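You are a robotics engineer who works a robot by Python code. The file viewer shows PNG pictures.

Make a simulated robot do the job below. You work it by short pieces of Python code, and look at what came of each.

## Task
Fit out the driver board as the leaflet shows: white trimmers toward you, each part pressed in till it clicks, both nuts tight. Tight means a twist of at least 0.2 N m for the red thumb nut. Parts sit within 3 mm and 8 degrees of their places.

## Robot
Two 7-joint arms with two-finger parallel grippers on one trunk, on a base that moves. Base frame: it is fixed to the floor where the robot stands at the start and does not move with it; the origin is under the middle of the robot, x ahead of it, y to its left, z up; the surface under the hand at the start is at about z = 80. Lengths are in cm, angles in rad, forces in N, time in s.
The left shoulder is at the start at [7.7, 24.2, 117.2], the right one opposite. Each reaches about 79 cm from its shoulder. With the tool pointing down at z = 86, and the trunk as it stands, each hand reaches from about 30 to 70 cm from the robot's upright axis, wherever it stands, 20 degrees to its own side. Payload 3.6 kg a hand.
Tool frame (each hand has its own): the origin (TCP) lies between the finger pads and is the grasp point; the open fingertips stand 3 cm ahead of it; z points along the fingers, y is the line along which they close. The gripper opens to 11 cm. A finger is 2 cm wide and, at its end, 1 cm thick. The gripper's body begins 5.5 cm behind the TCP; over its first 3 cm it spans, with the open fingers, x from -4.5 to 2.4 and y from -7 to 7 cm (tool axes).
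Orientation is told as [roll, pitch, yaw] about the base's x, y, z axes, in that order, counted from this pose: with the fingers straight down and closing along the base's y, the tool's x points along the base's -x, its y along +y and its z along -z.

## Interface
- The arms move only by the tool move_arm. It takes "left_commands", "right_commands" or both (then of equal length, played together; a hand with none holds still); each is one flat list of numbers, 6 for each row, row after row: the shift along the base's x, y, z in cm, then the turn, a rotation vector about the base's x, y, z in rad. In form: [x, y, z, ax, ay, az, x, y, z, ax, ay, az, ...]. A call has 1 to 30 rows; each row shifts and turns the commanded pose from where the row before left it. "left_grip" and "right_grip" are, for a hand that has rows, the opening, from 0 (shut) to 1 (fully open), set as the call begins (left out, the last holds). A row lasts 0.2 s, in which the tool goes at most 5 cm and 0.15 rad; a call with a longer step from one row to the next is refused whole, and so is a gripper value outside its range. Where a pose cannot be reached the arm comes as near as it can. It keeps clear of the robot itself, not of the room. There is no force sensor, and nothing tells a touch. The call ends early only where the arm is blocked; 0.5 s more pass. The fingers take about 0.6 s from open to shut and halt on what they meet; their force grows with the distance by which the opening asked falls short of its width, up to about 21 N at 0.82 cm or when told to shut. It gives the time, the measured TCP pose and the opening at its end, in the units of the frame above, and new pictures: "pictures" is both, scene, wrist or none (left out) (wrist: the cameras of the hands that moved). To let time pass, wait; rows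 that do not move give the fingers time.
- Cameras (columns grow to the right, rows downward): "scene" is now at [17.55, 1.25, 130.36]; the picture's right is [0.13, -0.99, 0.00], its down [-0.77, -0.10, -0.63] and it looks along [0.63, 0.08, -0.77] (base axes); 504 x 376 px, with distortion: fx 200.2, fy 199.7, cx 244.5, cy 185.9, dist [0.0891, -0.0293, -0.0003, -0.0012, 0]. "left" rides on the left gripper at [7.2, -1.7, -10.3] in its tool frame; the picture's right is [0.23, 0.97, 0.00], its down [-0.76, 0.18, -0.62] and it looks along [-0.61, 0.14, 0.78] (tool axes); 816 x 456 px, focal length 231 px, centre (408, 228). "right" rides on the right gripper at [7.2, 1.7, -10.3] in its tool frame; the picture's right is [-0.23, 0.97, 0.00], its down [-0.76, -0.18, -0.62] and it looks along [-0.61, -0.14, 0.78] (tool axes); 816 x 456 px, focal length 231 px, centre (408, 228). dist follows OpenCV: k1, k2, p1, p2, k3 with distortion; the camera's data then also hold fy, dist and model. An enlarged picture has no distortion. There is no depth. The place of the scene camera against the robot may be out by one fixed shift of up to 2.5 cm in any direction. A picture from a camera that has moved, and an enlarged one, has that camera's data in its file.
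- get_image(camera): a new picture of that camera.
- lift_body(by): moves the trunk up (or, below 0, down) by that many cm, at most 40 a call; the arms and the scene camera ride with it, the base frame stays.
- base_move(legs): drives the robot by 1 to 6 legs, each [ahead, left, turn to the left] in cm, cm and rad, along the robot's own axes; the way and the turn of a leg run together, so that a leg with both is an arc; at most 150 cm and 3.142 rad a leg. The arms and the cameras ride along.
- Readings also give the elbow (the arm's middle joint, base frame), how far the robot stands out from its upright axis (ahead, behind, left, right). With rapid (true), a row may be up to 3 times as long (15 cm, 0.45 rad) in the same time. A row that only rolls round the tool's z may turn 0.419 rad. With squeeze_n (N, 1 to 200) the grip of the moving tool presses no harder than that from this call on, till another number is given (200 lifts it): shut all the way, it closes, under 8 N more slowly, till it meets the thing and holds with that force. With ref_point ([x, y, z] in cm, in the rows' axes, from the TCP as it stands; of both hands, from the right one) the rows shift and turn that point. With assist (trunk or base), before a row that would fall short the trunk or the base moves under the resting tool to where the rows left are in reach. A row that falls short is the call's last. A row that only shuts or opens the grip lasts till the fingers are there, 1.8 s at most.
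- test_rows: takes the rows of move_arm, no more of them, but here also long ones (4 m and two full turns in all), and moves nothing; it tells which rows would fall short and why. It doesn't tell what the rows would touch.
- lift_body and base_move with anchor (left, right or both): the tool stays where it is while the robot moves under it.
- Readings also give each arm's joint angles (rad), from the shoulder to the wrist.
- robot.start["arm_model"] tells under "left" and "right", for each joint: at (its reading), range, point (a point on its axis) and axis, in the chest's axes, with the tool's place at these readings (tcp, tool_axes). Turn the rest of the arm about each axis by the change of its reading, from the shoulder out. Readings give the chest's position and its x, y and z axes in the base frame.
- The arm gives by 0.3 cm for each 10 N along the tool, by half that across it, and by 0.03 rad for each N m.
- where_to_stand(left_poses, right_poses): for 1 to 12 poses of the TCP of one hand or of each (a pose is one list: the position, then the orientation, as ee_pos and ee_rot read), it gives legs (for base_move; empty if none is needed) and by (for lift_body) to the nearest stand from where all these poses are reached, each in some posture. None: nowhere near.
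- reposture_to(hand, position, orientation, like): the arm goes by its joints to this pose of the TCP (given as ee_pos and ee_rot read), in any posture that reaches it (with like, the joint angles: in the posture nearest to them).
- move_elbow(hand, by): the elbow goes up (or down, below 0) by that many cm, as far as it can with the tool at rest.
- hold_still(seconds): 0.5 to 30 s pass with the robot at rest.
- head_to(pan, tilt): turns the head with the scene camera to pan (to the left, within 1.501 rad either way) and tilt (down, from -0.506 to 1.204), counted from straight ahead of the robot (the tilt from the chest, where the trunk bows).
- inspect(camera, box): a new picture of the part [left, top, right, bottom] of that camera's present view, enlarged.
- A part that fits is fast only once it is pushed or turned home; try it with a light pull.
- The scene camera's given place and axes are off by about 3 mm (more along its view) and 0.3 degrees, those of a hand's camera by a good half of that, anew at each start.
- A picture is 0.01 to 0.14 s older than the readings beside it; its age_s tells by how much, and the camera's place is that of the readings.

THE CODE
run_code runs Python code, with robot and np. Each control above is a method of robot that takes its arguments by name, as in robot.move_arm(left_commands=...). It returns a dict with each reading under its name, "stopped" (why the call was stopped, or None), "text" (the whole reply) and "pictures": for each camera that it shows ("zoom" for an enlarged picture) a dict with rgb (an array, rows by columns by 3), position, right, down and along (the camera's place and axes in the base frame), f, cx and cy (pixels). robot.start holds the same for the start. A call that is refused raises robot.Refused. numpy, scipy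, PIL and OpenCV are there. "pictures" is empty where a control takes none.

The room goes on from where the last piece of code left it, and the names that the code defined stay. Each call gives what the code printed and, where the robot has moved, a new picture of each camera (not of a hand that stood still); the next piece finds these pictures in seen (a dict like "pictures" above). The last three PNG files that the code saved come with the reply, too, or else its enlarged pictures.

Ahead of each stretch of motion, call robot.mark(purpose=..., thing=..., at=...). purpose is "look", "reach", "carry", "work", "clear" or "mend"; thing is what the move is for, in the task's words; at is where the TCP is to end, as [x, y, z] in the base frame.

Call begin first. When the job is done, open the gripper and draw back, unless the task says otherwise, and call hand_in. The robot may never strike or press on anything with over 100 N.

Request:
begin()

```text
The code runs in /workdir/runs/start0.
t: 0.0
left_ee_pos: [36.29, 45.34, 110.64]
left_ee_rot: [0.0, -0.002, 0.002]
left_opening: 10.99
left_joint angles: [1.138, 1.508, -0.529, 1.984, 2.84, -2.656, 1.606]
left_elbow: [11.8, 55.24, 117.34]
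right_ee_pos: [34.47, 5.35, 106.48]
right_ee_rot: [-0.001, -0.001, -0.001]
right_opening: 10.99
right_joint angles: [2.152, 0.063, -1.676, 1.857, 2.459, -1.662, 2.236]
right_elbow: [36.57, -23.47, 129.69]
trunk travel left (down, up): [-28.8, 47.5]
robot x, y, heading: [0.04, 0.02, 0.001]
stands out: [43.2, 27.0, 61.7, 30.3]
chest position: [5.77, 0.08, 117.5]
chest axes: [[0.9873, 0.0, -0.1589], [0.0, 1.0, -0.0002], [0.1589, 0.0002, 0.9873]]
head pan, tilt: [0.133, 0.885]
at 0 s; pictures: scene, right, left
```

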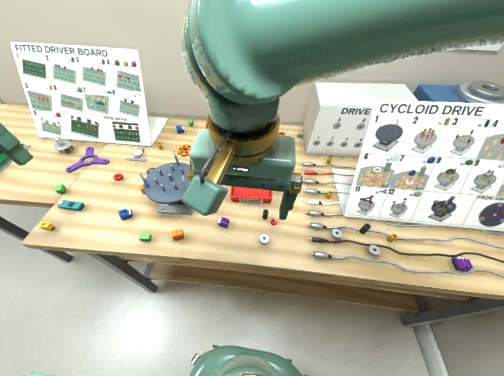

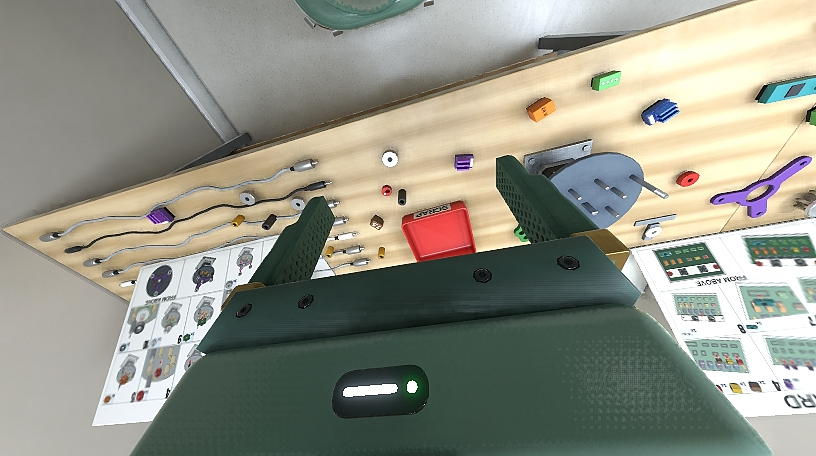

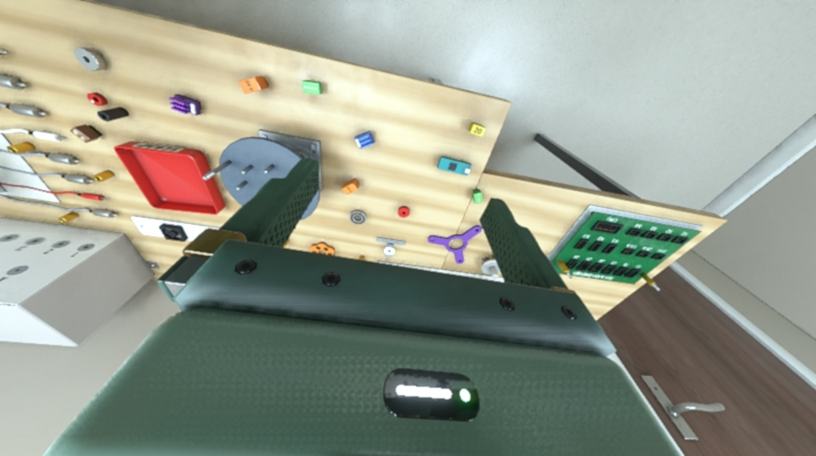

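```python
print({k:v for k,v in robot.start.items() if k not in ('pictures','text')})
r=robot.inspect(camera='scene', box=[0,30,170,150])
print(r['text'])
print({k:v for k,v in r['pictures']['zoom'].items() if k!='rgb'}, r['pictures']['zoom']['rgb'].shape)
```

```text
{'stopped': None, 't': 0.0, 'left_ee_pos': [36.29, 45.34, 110.64], 'left_ee_rot': [0.0, -0.002, 0.002], 'left_opening': 10.99, 'left_joint angles': [1.138, 1.508, -0.529, 1.984, 2.84, -2.656, 1.606], 'left_elbow': [11.8, 55.24, 117.34], 'right_ee_pos': [34.47, 5.35, 106.48], 'right_ee_rot': [-0.001, -0.001, -0.001], 'right_opening': 10.99, 'right_joint angles': [2.152, 0.063, -1.676, 1.857, 2.459, -1.662, 2.236], 'right_elbow': [36.57, -23.47, 129.69], 'trunk travel left (down, up)': [-28.8, 47.5], 'robot x, y, heading': [0.04, 0.02, 0.001], 'stands out': [43.2, 27.0, 61.7, 30.3], 'chest position': [5.77, 0.08, 117.5], 'chest axes': [[0.9873, 0.0, -0.1589], [0.0, 1.0, -0.0002], [0.1589, 0.0002, 0.9873]], 'head pan, tilt': [0.133, 0.885], 'arm_model': {'left': {'at': [1.13795, 1.50727, -0.52849, 1.98531, 2.84017, -2.65674, 1.60588], 'range': [[-1.15192, 2.96706], [-0.40143, 2.56563], [-2.56563, 2.56563], [0.03491, 2.51327], [-2.86234, 2.86234], [-2.86234, 2.86234], [-3.00197, 3.00197]], 'point': [[1.94, 17.34, 0.02], [1.94, 24.14, 0.03], [2.48, 33.48, -0.22], [6.12, 55.19, 0.87], [13.93, 53.84, 6.41], [28.16, 45.39, 16.89], [29.03, 45.39, 11.46]], 'axis': [[0.0, -1.0, -0.0002], [0.419, -0.0002, 0.908], [-0.0576, -0.998, 0.0263], [0.5712, -0.0546, -0.819], [-0.7263, 0.4313, -0.5352], [-0.9339, 0.0292, 0.3564], [-0.1588, -0.0004, 0.9873]], 'slides': [False, False, False, False, False, False, False], 'tcp': [31.18, 45.4, -1.87], 'tool_axes': [[-0.9873, -0.0011, -0.1588], [-0.0011, 1.0, 0.0002], [0.1588, 0.0004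, -0.9873]]}, 'right': {'at': [2.15112, 0.06336, -1.67587, 1.85616, 2.45865, -1.66155, 2.23594], 'range': [[-1.15192, 2.96706], [-0.40143, 2.56563], [-2.56563, 2.56563], [0.03491, 2.51327], [-2.86234, 2.86234], [-2.86234, 2.86234], [-3.00197, 3.00197]], 'point': [[1.94, -17.4, 0.02], [1.94, -24.2, 0.01], [9.75, -24.79, 5.14], [28.3, -23.28, 16.94], [29.53, -13.7, 16.54], [27.0, 5.3, 12.53], [27.88, 5.3, 7.1]], 'axis': [[0.0, -1.0, -0.0002], [0.5487, 0.0002, -0.836], [0.8344, -0.0634, 0.5476], [-0.5401, 0.1045, 0.8351], [-0.1292, 0.9702, -0.205], [0.7526, 0.5346, -0.3844], [0.1599, 0.0006, -0.9871]], 'slides': [False, False, False, False, False, False, False], 'tcp': [30.04, 5.31, -6.23], 'tool_axes': [[-0.9871, 0.0002, -0.1599], [0.0001, 1.0, 0.0006], [0.1599, 0.0006, -0.9871]]}}}
3.20 times; it has an f, cx and cy of its own
{'position': array([ 17.55,   1.25, 130.36]), 'right': array([ 1.323e-01, -9.912e-01,  2.000e-04]), 'down': array([-0.7673, -0.1025, -0.633 ]), 'along': array([ 0.6275,  0.0836, -0.7741]), 'f': 640.0, 'cx': 730.6, 'cy': 479.9, 'age_s': 0.03} (376, 504, 3)
at 0 s; pictures: 002_zoom.png
```

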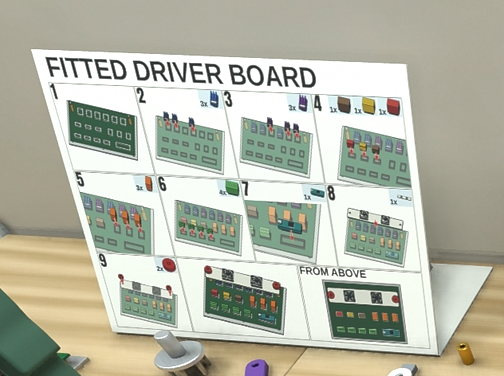

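```python
from PIL import Image
import cv2
def save(rgb,name,scale=1):
    im=Image.fromarray(np.asarray(rgb).astype(np.uint8))
    if scale!=1: im=im.resize((int(im.width*scale),int(im.height*scale)),Image.LANCZOS)
    im.save(name)
def zoom(cam,box,name=None,scale=1):
    r=robot.inspect(camera=cam, box=list(box))
    p=r['pictures']['zoom']
    if name: save(p['rgb'],name,scale)
    return p
a=zoom('scene',[10,45,94,108],'a.png',2.5)
b=zoom('scene',[70,45,154,108],'b.png',2.5)
c=zoom('scene',[60,90,144,153],'c.png',2.5)
```

```text
at 0 s; pictures: a.png, b.png, c.png
```

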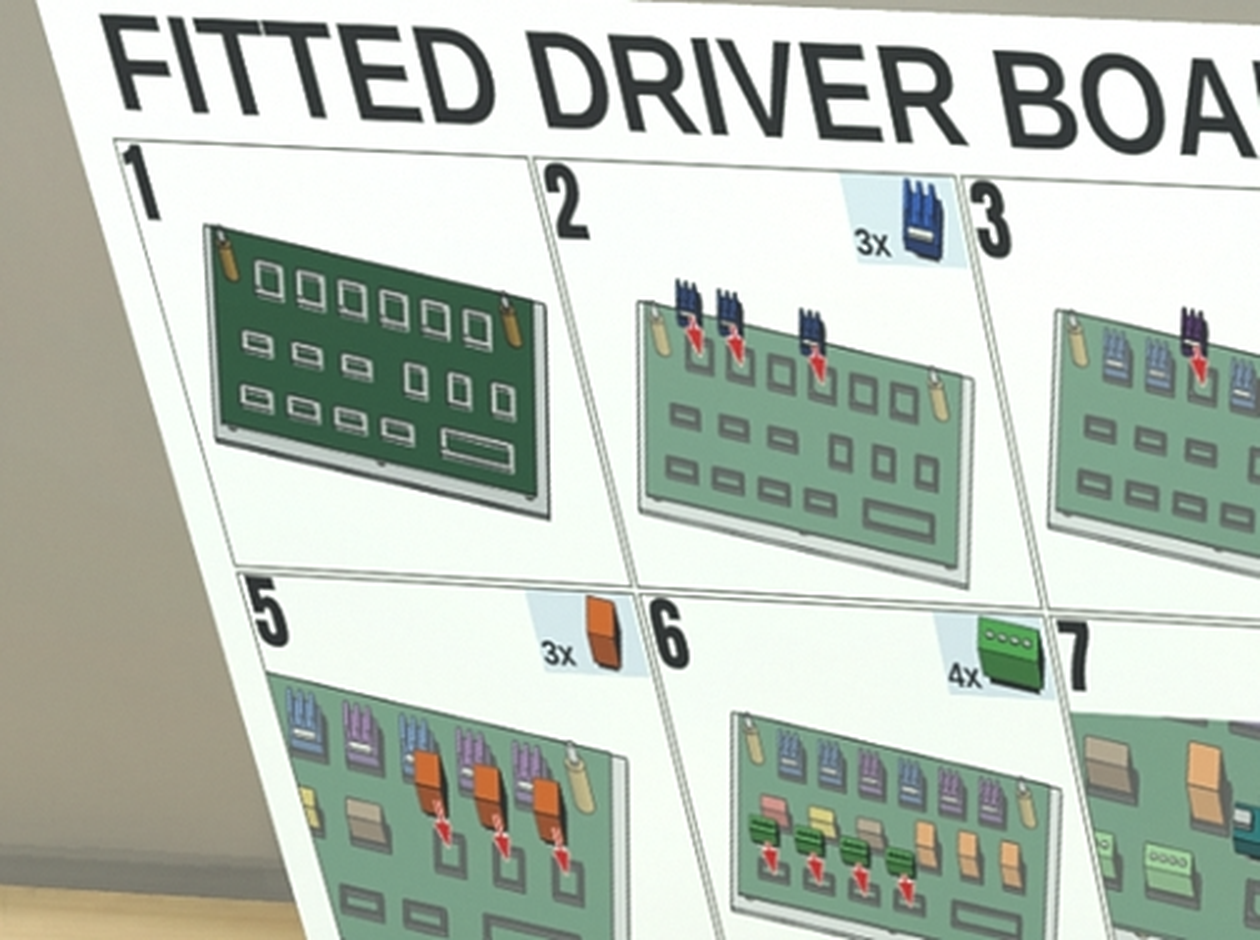

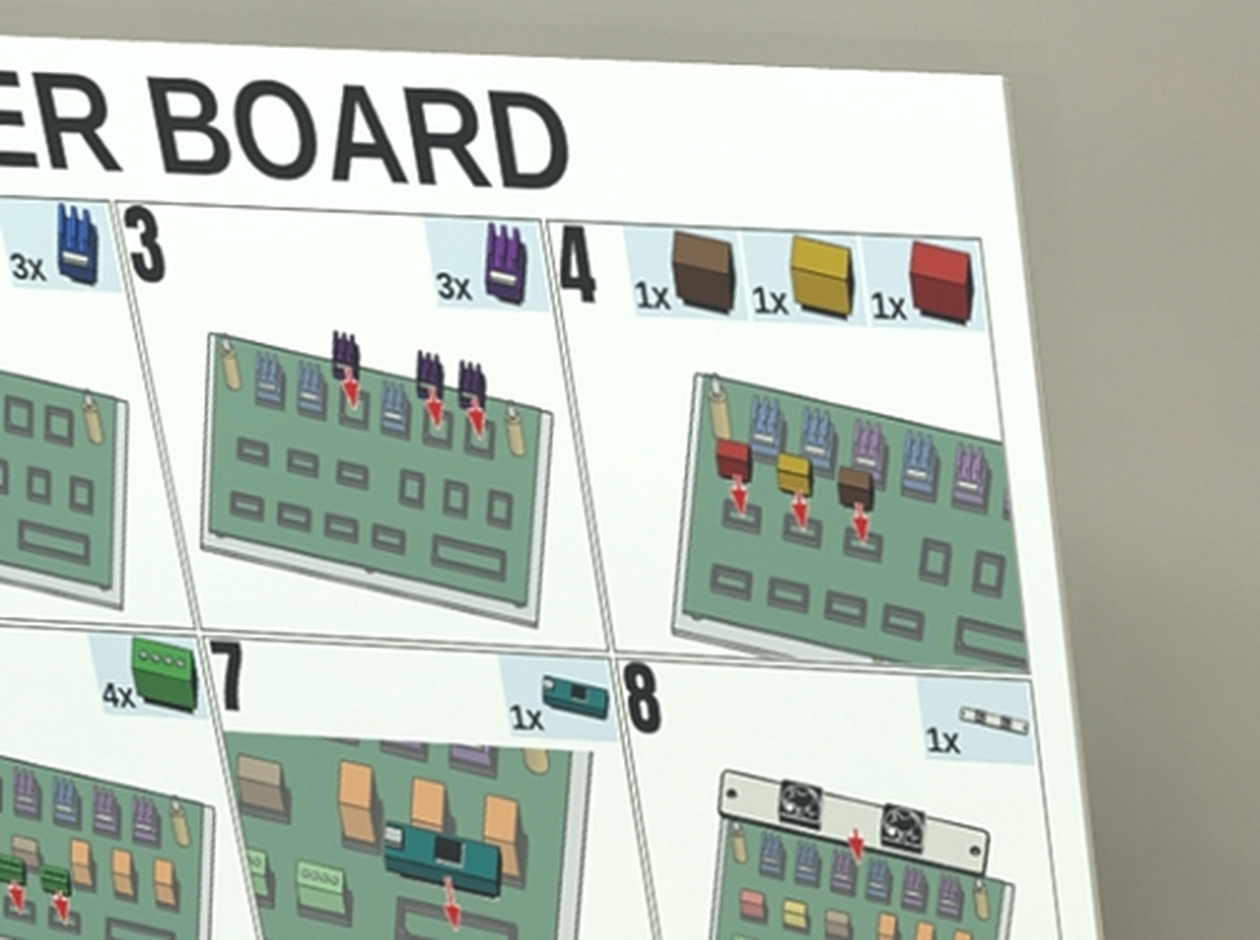

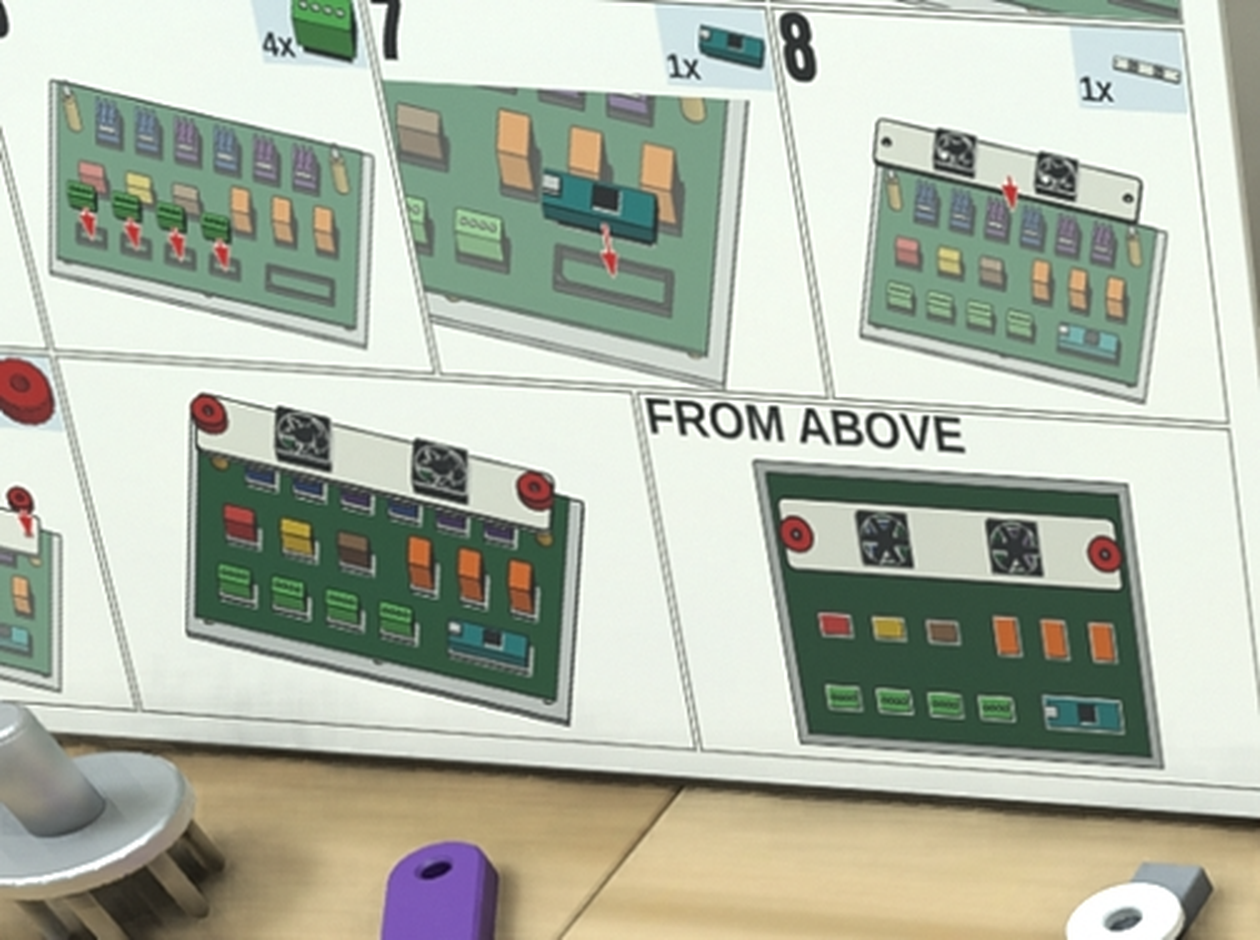

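```python
a=zoom('scene',[15,88,99,151],'a.png',2.5)
b=zoom('scene',[0,120,168,245],'b.png',2.5)
c=zoom('scene',[130,110,320,255],'c.png',2.5)
```

```text
at 0 s; pictures: a.png, b.png, c.png
```

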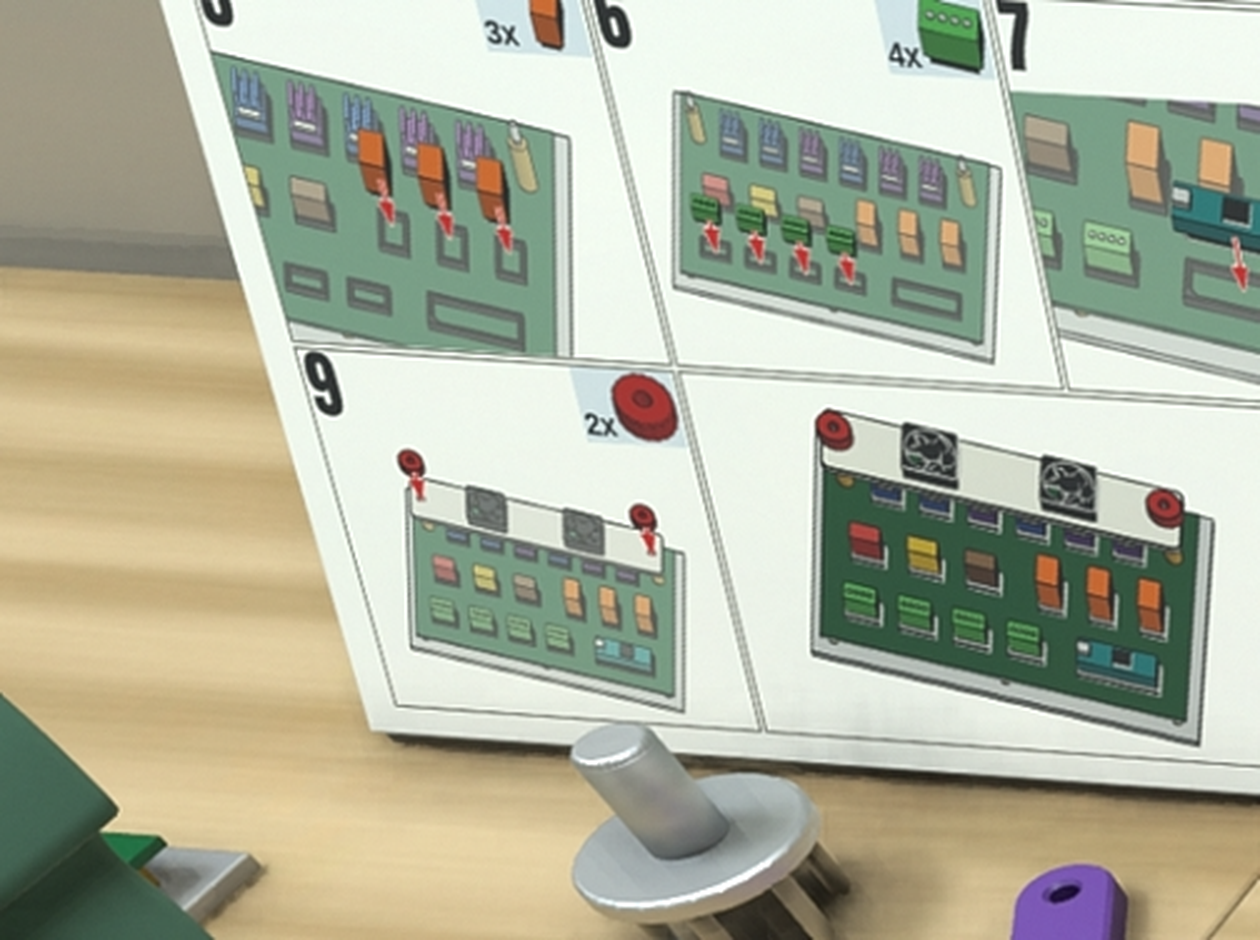

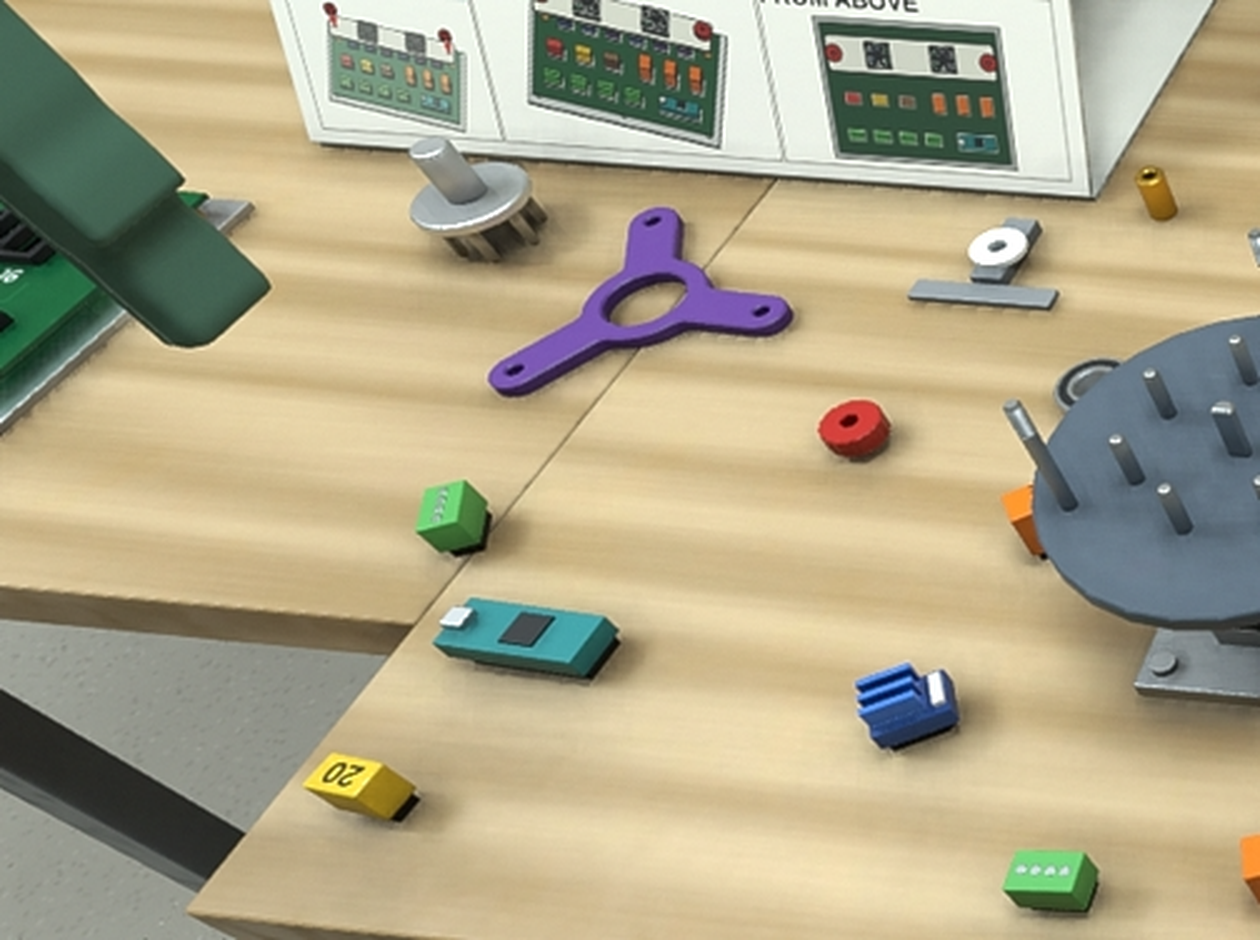

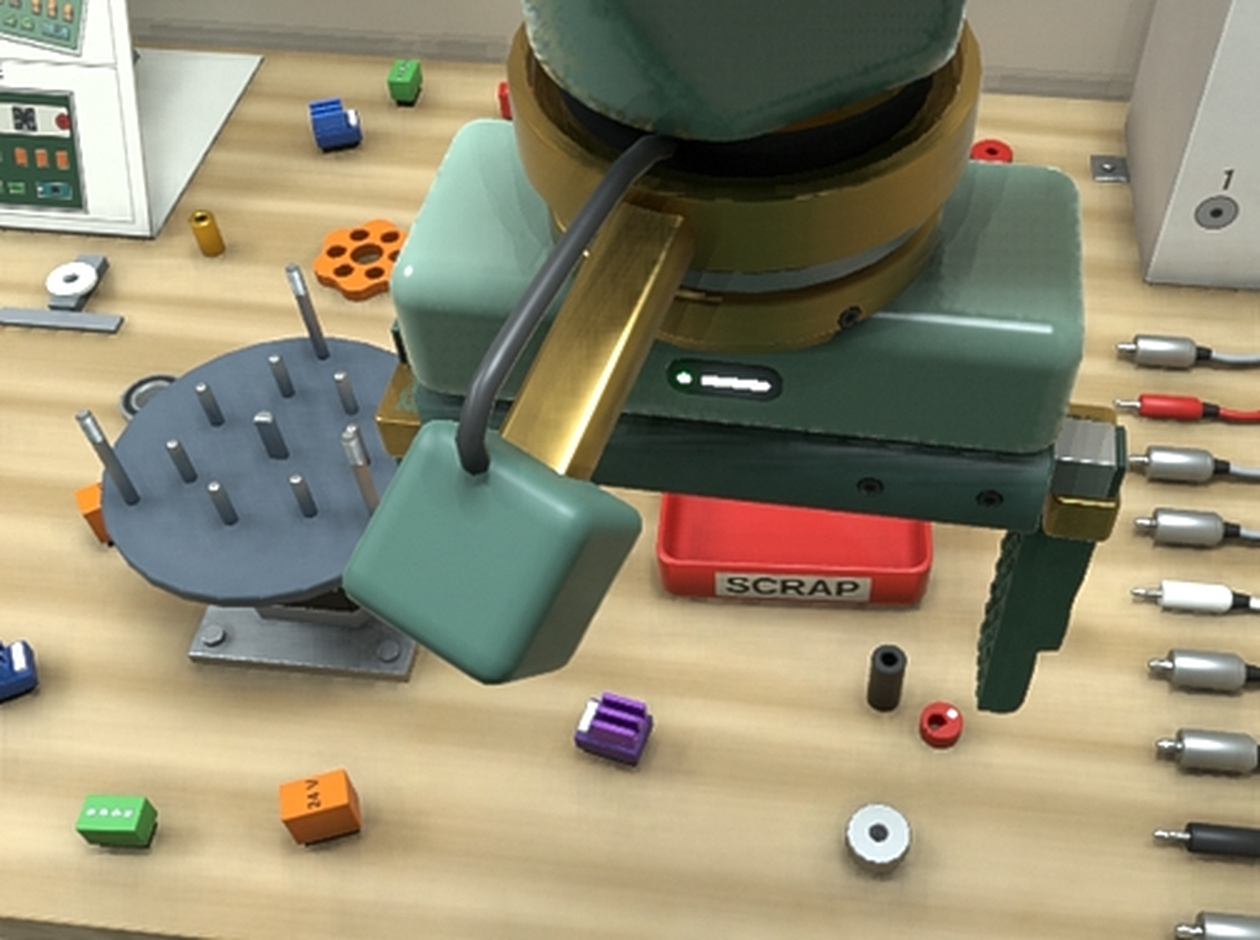

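```python
a=zoom('scene',[280,140,504,308],'a.png',2.5)
b=zoom('left',[530,180,750,303],'b.png',1.6)
c=zoom('left',[60,30,420,290],'c.png',1.6)
```

```text
at 0 s; pictures: a.png, b.png, c.png
```

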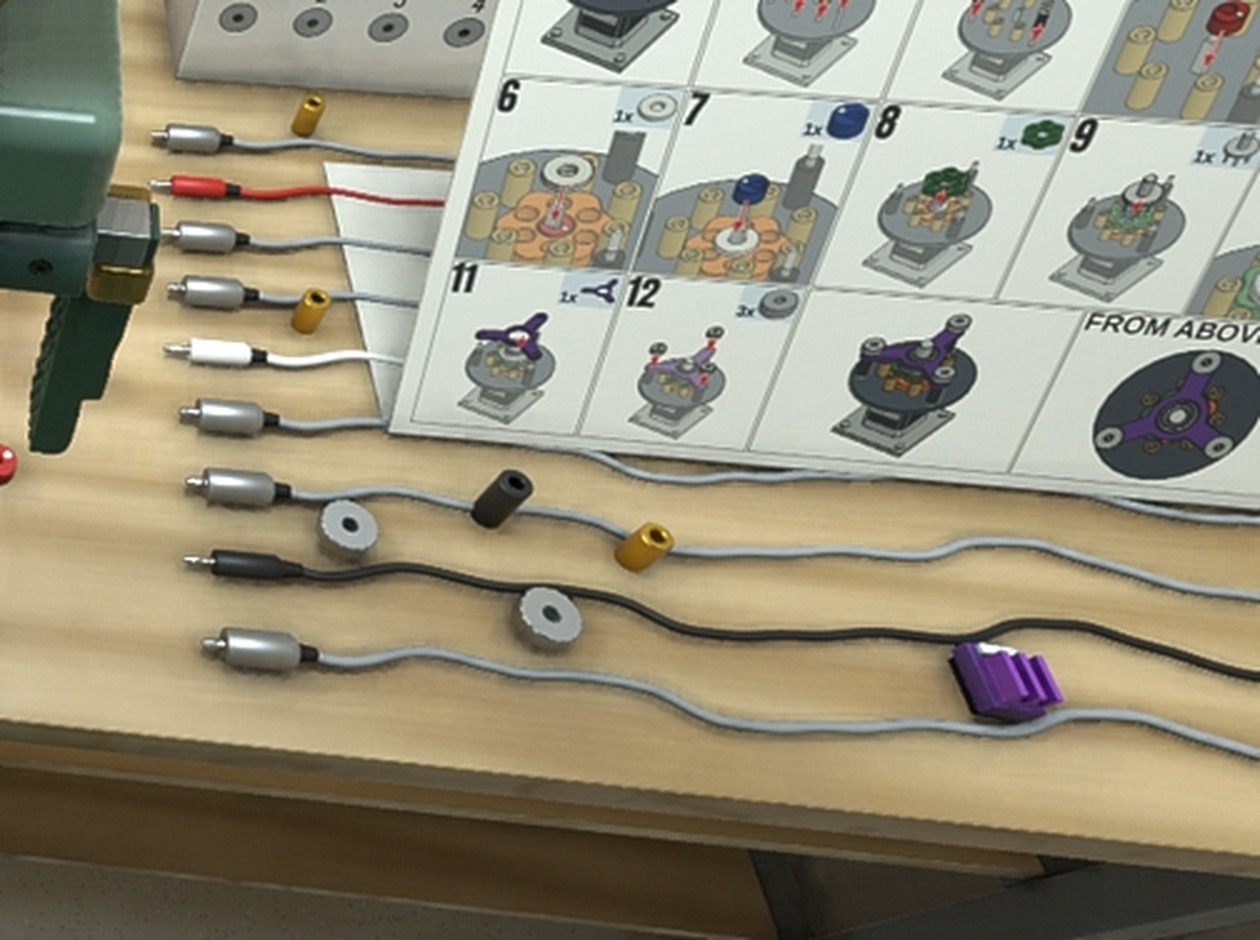

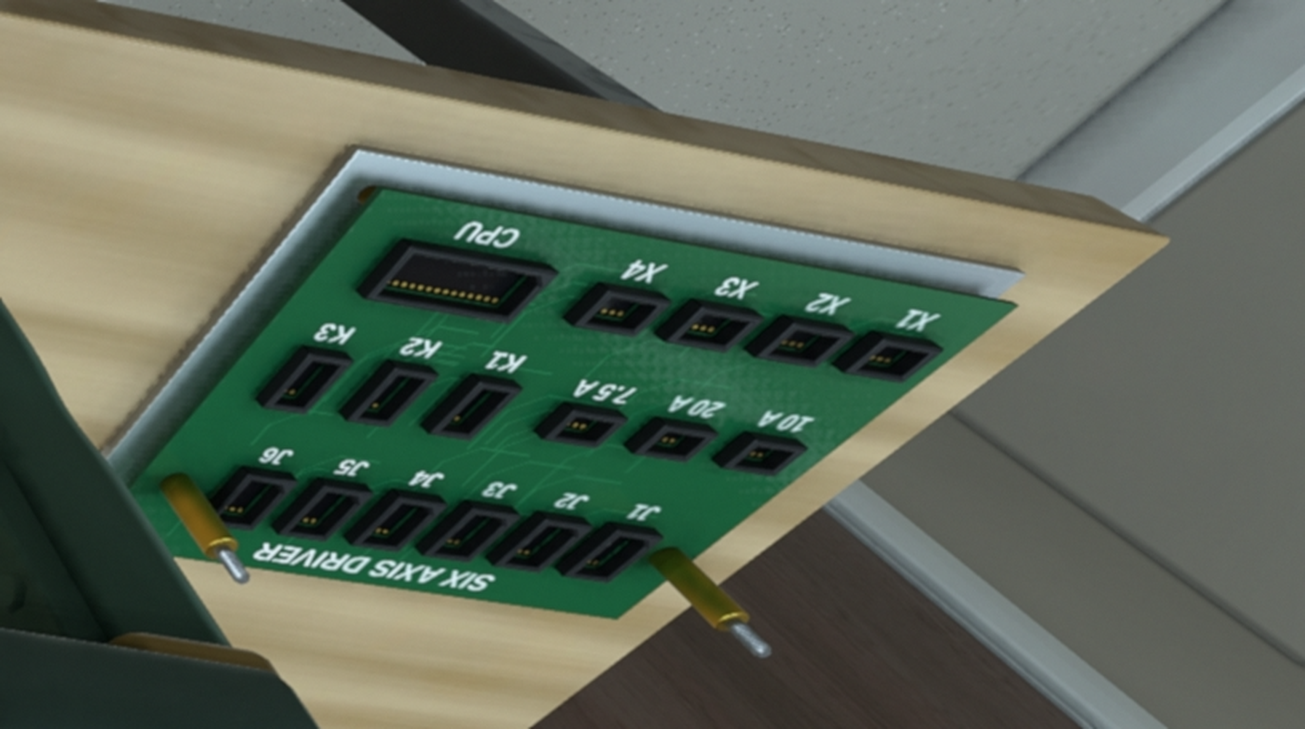

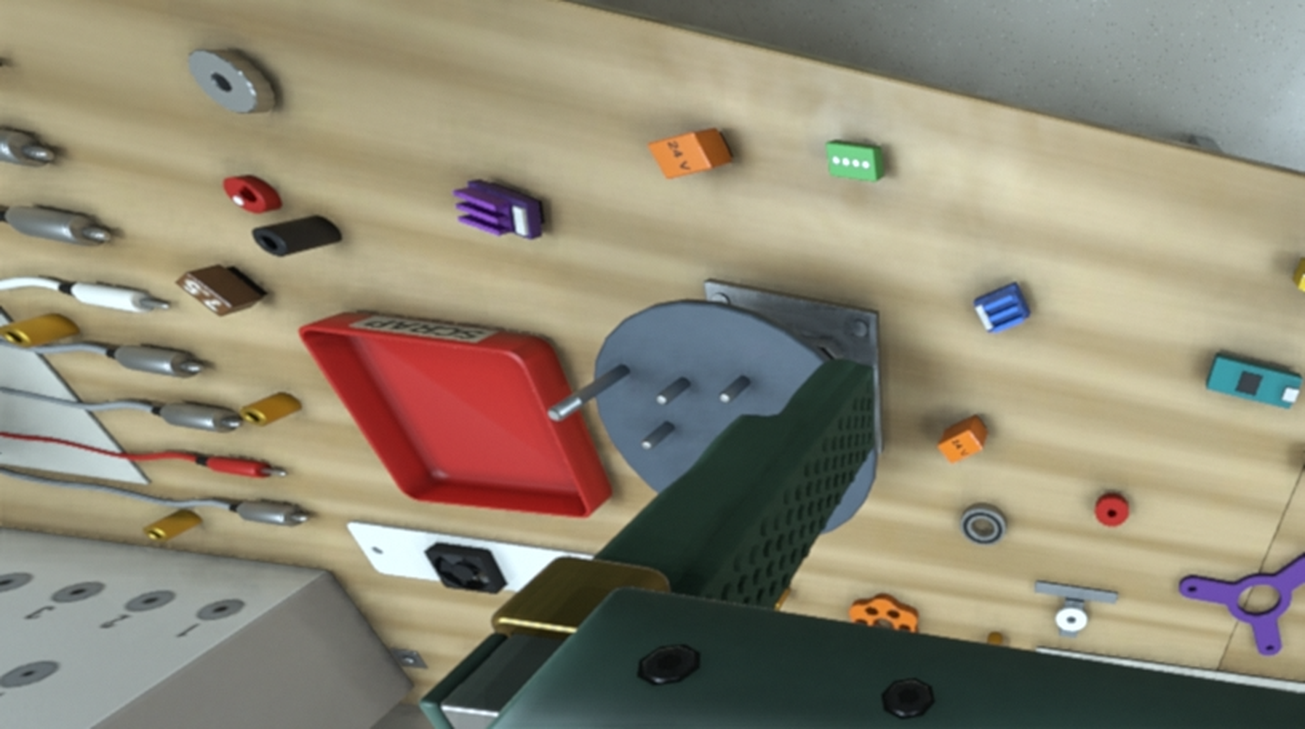

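```python
S0=robot.start['pictures']
for k,p in S0.items(): print(k,{a:b for a,b in p.items() if a!='rgb'})
def ray(p,u,v):
    f=p['f']; fy=p.get('fy',f)
    if p.get('dist') is not None and np.any(np.array(p['dist'])!=0):
        K=np.array([[f,0,p['cx']],[0,fy,p['cy']],[0,0,1.]])
        x,y=cv2.undistortPointsIter(np.array([[[u,v]]],float),K,np.array(p['dist'],float),None,None,(3,100,1e-9))[0,0]
    else: x,y=(u-p['cx'])/f,(v-p['cy'])/fy
    d=np.array(p['along'])+x*np.array(p['right'])+y*np.array(p['down'])
    return np.array(p['position'],float),d/np.linalg.norm(d)
def onz(p,u,v,z=80):
    o,d=ray(p,u,v); return o+d*(z-o[2])/d[2]
def proj(p,P):
    P=np.atleast_2d(np.array(P,float))-np.array(p['position'])
    z=P@np.array(p['along']); x=P@np.array(p['right'])/z; y=P@np.array(p['down'])/z
    if p.get('dist') is not None and np.any(np.array(p['dist'])!=0):
        k1,k2,p1,p2,k3=p['dist']; r2=x*x+y*y; s=1+k1*r2+k2*r2**2+k3*r2**3
        x,y=x*s+2*p1*x*y+p2*(r2+2*x*x), y*s+p1*(r2+2*y*y)+2*p2*x*y
    return np.stack([p['f']*x+p['cx'],p.get('fy',p['f'])*y+p['cy']],-1)
def tri(obs):
    A=np.zeros((3,3));b=np.zeros(3);rs=[]
    for p,u,v in obs:
        o,d=ray(p,u,v);M=np.eye(3)-np.outer(d,d);A+=M;b+=M@o;rs.append((o,M))
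    X=np.linalg.solve(A,b)
    return X,[round(float(np.linalg.norm(M@(X-o))),3) for o,M in rs]
np.set_printoptions(precision=2,suppress=True,linewidth=150)
sc=S0['scene']
for n,(u,v) in dict(yellow=(47,226),teal=(70,205),green1=(61,188),nut1=(118,177),blue1=(125,214),green2=(145,237),orange1=(178,235),purple1=(224,222),purple2=(462,263),blue2=(179,129),green3=(191,123),corner=(24,243),leafL=(39,137),leafR=(153,146),edge=(400,291)).items():
    print(n,onz(sc,u,v,81))
L=S0['left']
for n,(u,v) in dict(yellow=(477,129),teal=(455,166),green1=(477,197),nut1=(404,212),blue1=(364,139),green2=(312,87),orange1=(254,84),purple1=(185,104),b1=(591,209),b2=(701,229),b3=(635,283),tcorner=(727,219),tc2=(511,102),tc3=(487,172)).items():
    print(n,onz(L,u,v,81))
```

```text
scene {'position': array([ 17.55,   1.25, 130.36]), 'right': array([ 1.323e-01, -9.912e-01,  2.000e-04]), 'down': array([-0.7673, -0.1025, -0.633 ]), 'along': array([ 0.6275,  0.0836, -0.7741]), 'f': 200.2, 'cx': 244.5, 'cy': 185.9, 'fy': 199.7, 'dist': array([ 0.0891, -0.0293, -0.0003, -0.0012,  0.    ]), 'model': 'radial', 'age_s': 0.03}
right {'position': array([ 27.13,   6.99, 116.83]), 'right': array([2.267e-01, 9.740e-01, 7.000e-04]), 'down': array([ 0.7613, -0.1776,  0.6236]), 'along': array([ 0.6074, -0.1409, -0.7817]), 'f': 230.6, 'cx': 408.0, 'cy': 228.0, 'age_s': 0.025}
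left {'position': array([ 28.91,  43.84, 120.98]), 'right': array([-0.2284,  0.9735, -0.001 ]), 'down': array([0.7613, 0.1793, 0.6231]), 'along': array([ 0.6067,  0.1416, -0.7822]), 'f': 230.6, 'cx': 408.0, 'cy': 228.0, 'age_s': 0.015}
yellow [37.34 55.7  81.  ]
teal [44.11 54.43 81.  ]
green1 [49.45 60.98 81.  ]
nut1 [55.85 47.19 81.  ]
blue1 [43.11 38.18 81.  ]
green2 [37.23 29.75 81.  ]
orange1 [38.74 21.63 81.  ]
purple1 [44.   10.49 81.  ]
purple2 [ 41.33 -46.39  81.  ]
blue2 [83.73 36.92 81.  ]
green3 [88.54 33.4  81.  ]
corner [32.44 57.66 81.  ]
leafL [70.68 84.84 81.  ]
leafR [72.08 42.78 81.  ]
edge [ 32.97 -30.49  81.  ]
yellow [36.96 57.39 81.  ]
teal [43.87 56.12 81.  ]
green1 [49.03 62.71 81.  ]
nut1 [55.93 49.28 81.  ]
blue1 [42.85 39.41 81.  ]
green2 [37.03 31.   81.  ]
orange1 [38.6  22.65 81.  ]
purple1 [43.89 11.74 81.  ]
b1 [46.29 86.94 81.  ]
b2 [ 45.29 114.47  81.  ]
b3 [ 64.41 115.83  81.  ]
tcorner [ 41.83 117.14  81.  ]
tc2 [32.07 60.87 81.  ]
tc3 [43.62 62.32 81.  ]
at 0 s; pictures: none, as the robot has not moved
```

```python
a=zoom('right',[0,130,340,320],'a.png',1.6)
b=zoom('right',[330,130,670,320],'b.png',1.6)
c=zoom('scene',[140,95,224,158],'c.png',2.5)
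```

```text
at 0 s; pictures: a.png, b.png, c.png
```

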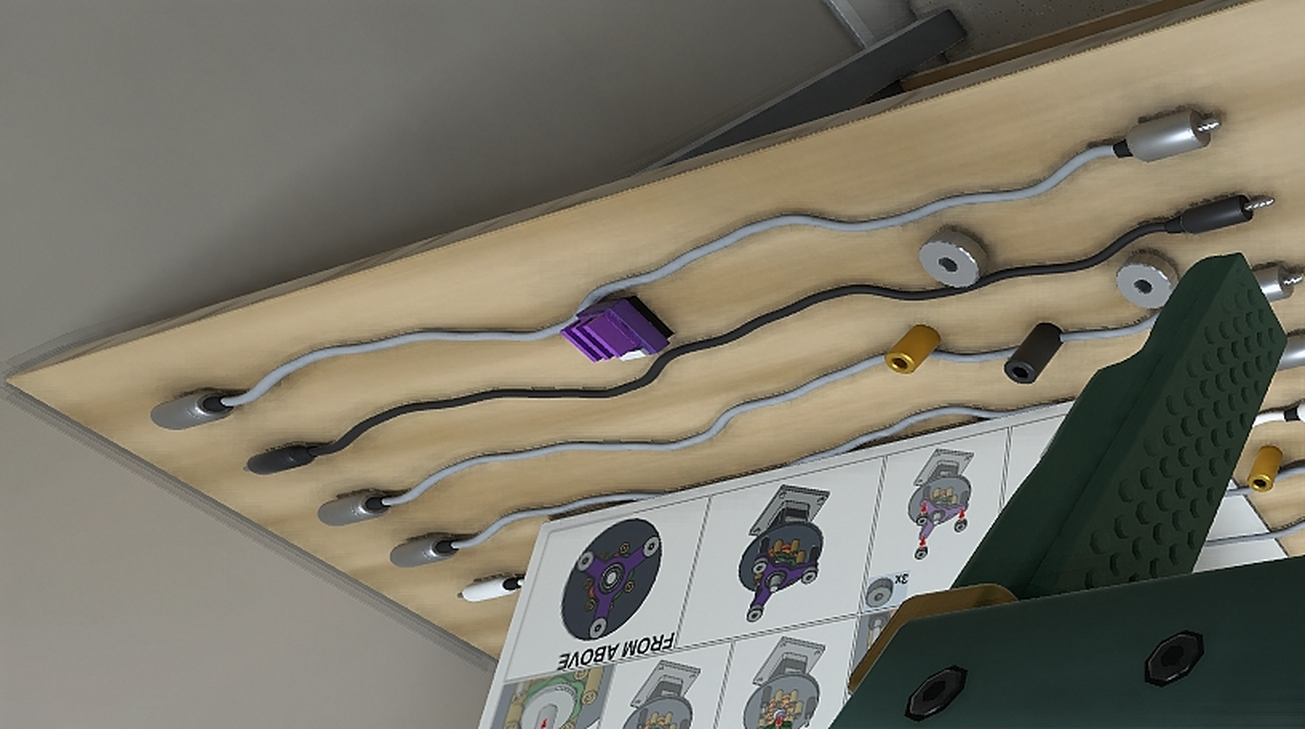

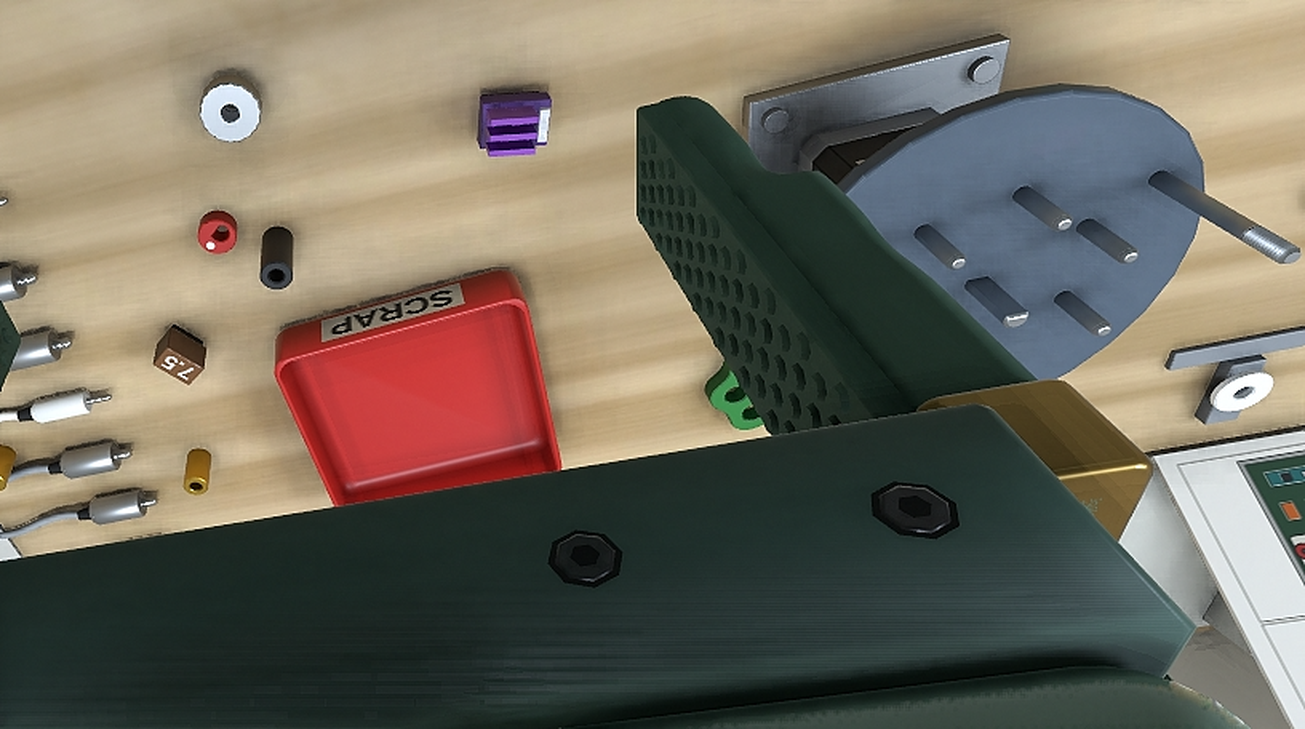

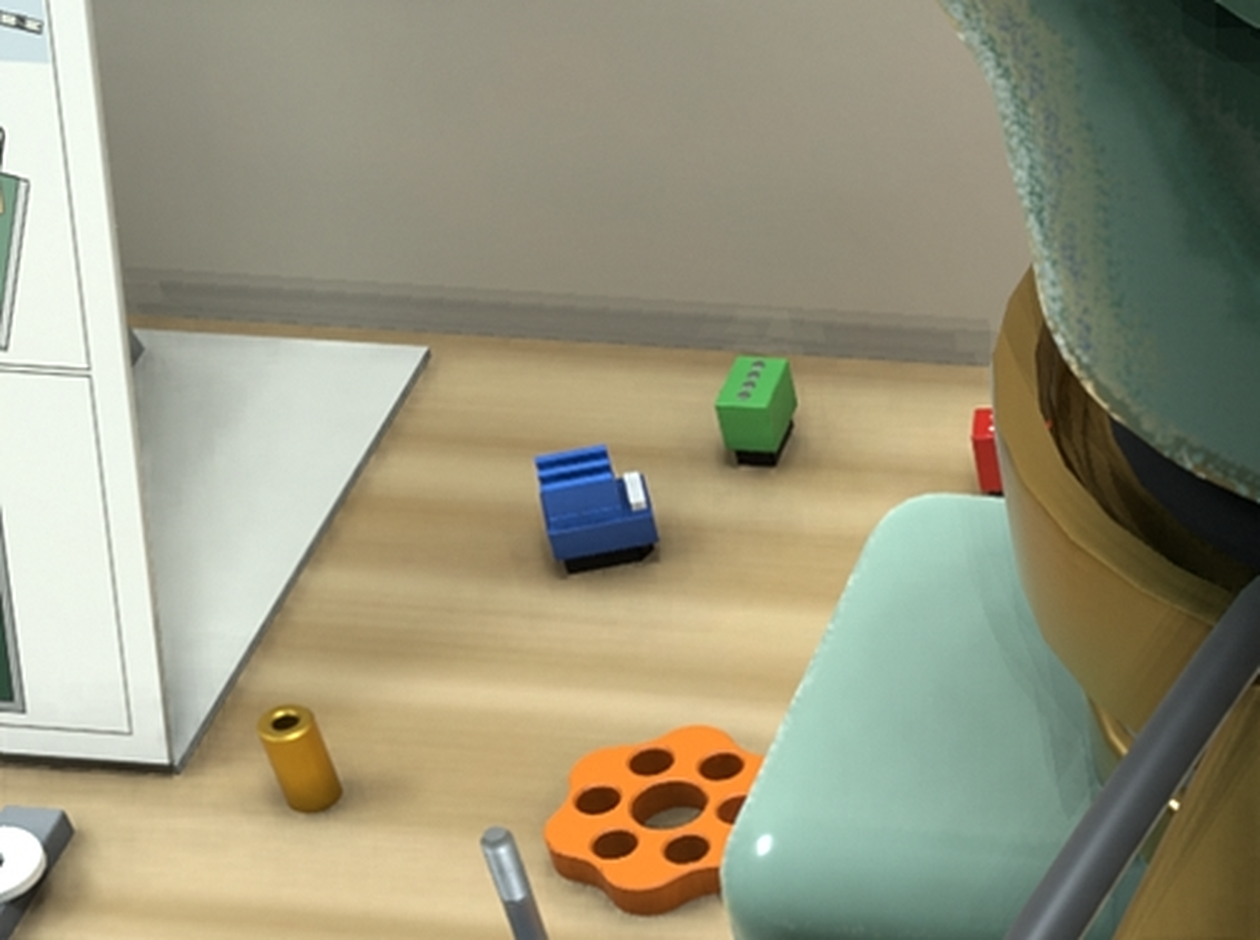

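```python
from scipy.spatial.transform import Rotation as Rot
rows=[0,-4.5,0,0,0,0]*7
rows=[]
for i in range(7): rows+=[-0.5,-4.5,0,0,0,0]
print(robot.test_rows(right_commands=rows)['text'])
robot.mark(purpose='look',thing='the parts on the table',at=[31,-26.2,106.5])
r=robot.move_arm(right_commands=rows)
print(r['text'])
```

```text
every row is in reach
t: 1.9
left_ee_pos: [36.28, 45.38, 110.63]
left_ee_rot: [0.0, -0.002, 0.002]
left_opening: 10.99
left_joint angles: [1.14, 1.508, -0.529, 1.983, 2.843, -2.658, 1.606]
left_elbow: [11.8, 55.24, 117.34]
right_ee_pos: [30.78, -26.3, 106.39]
right_ee_rot: [0.004, -0.002, 0.002]
right_opening: 10.99
right_joint angles: [2.274, 1.237, -1.787, 2.498, 2.557, -1.962, 1.89]
right_elbow: [19.34, -52.91, 123.27]
right joints allow a turn about the tool's z of: [1.222, -5.236]
trunk travel left (down, up): [-28.8, 47.5]
robot x, y, heading: [0.04, 0.02, 0.001]
stands out: [41.1, 27.0, 61.7, 58.9]
chest position: [5.77, -0.01, 117.35]
chest axes: [[0.9872, 0.0001, -0.1595], [-0.0001, 1.0, -0.0001], [0.1595, 0.0002, 0.9872]]
head pan, tilt: [0.133, 0.885]
at 2 s; pictures: scene, right
```

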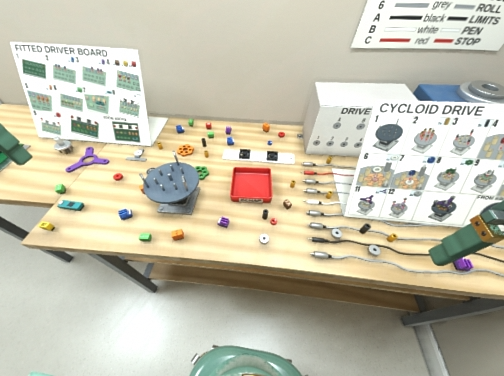

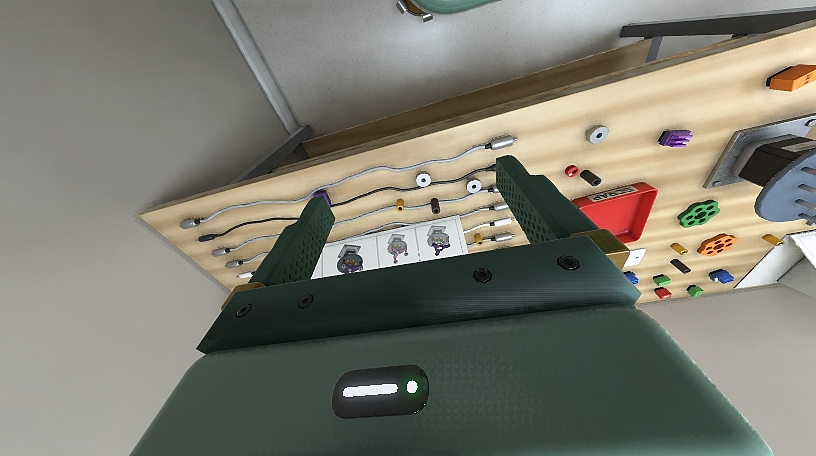

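```python
S1=dict(seen)
Za=zoom('scene',[160,108,244,171],'a.png',2.5)
Zb=zoom('scene',[220,108,304,171],'b.png',2.5)
Zc=zoom('scene',[210,180,310,255],'c.png',2.5)
```

```text
at 2 s; pictures: a.png, b.png, c.png
```

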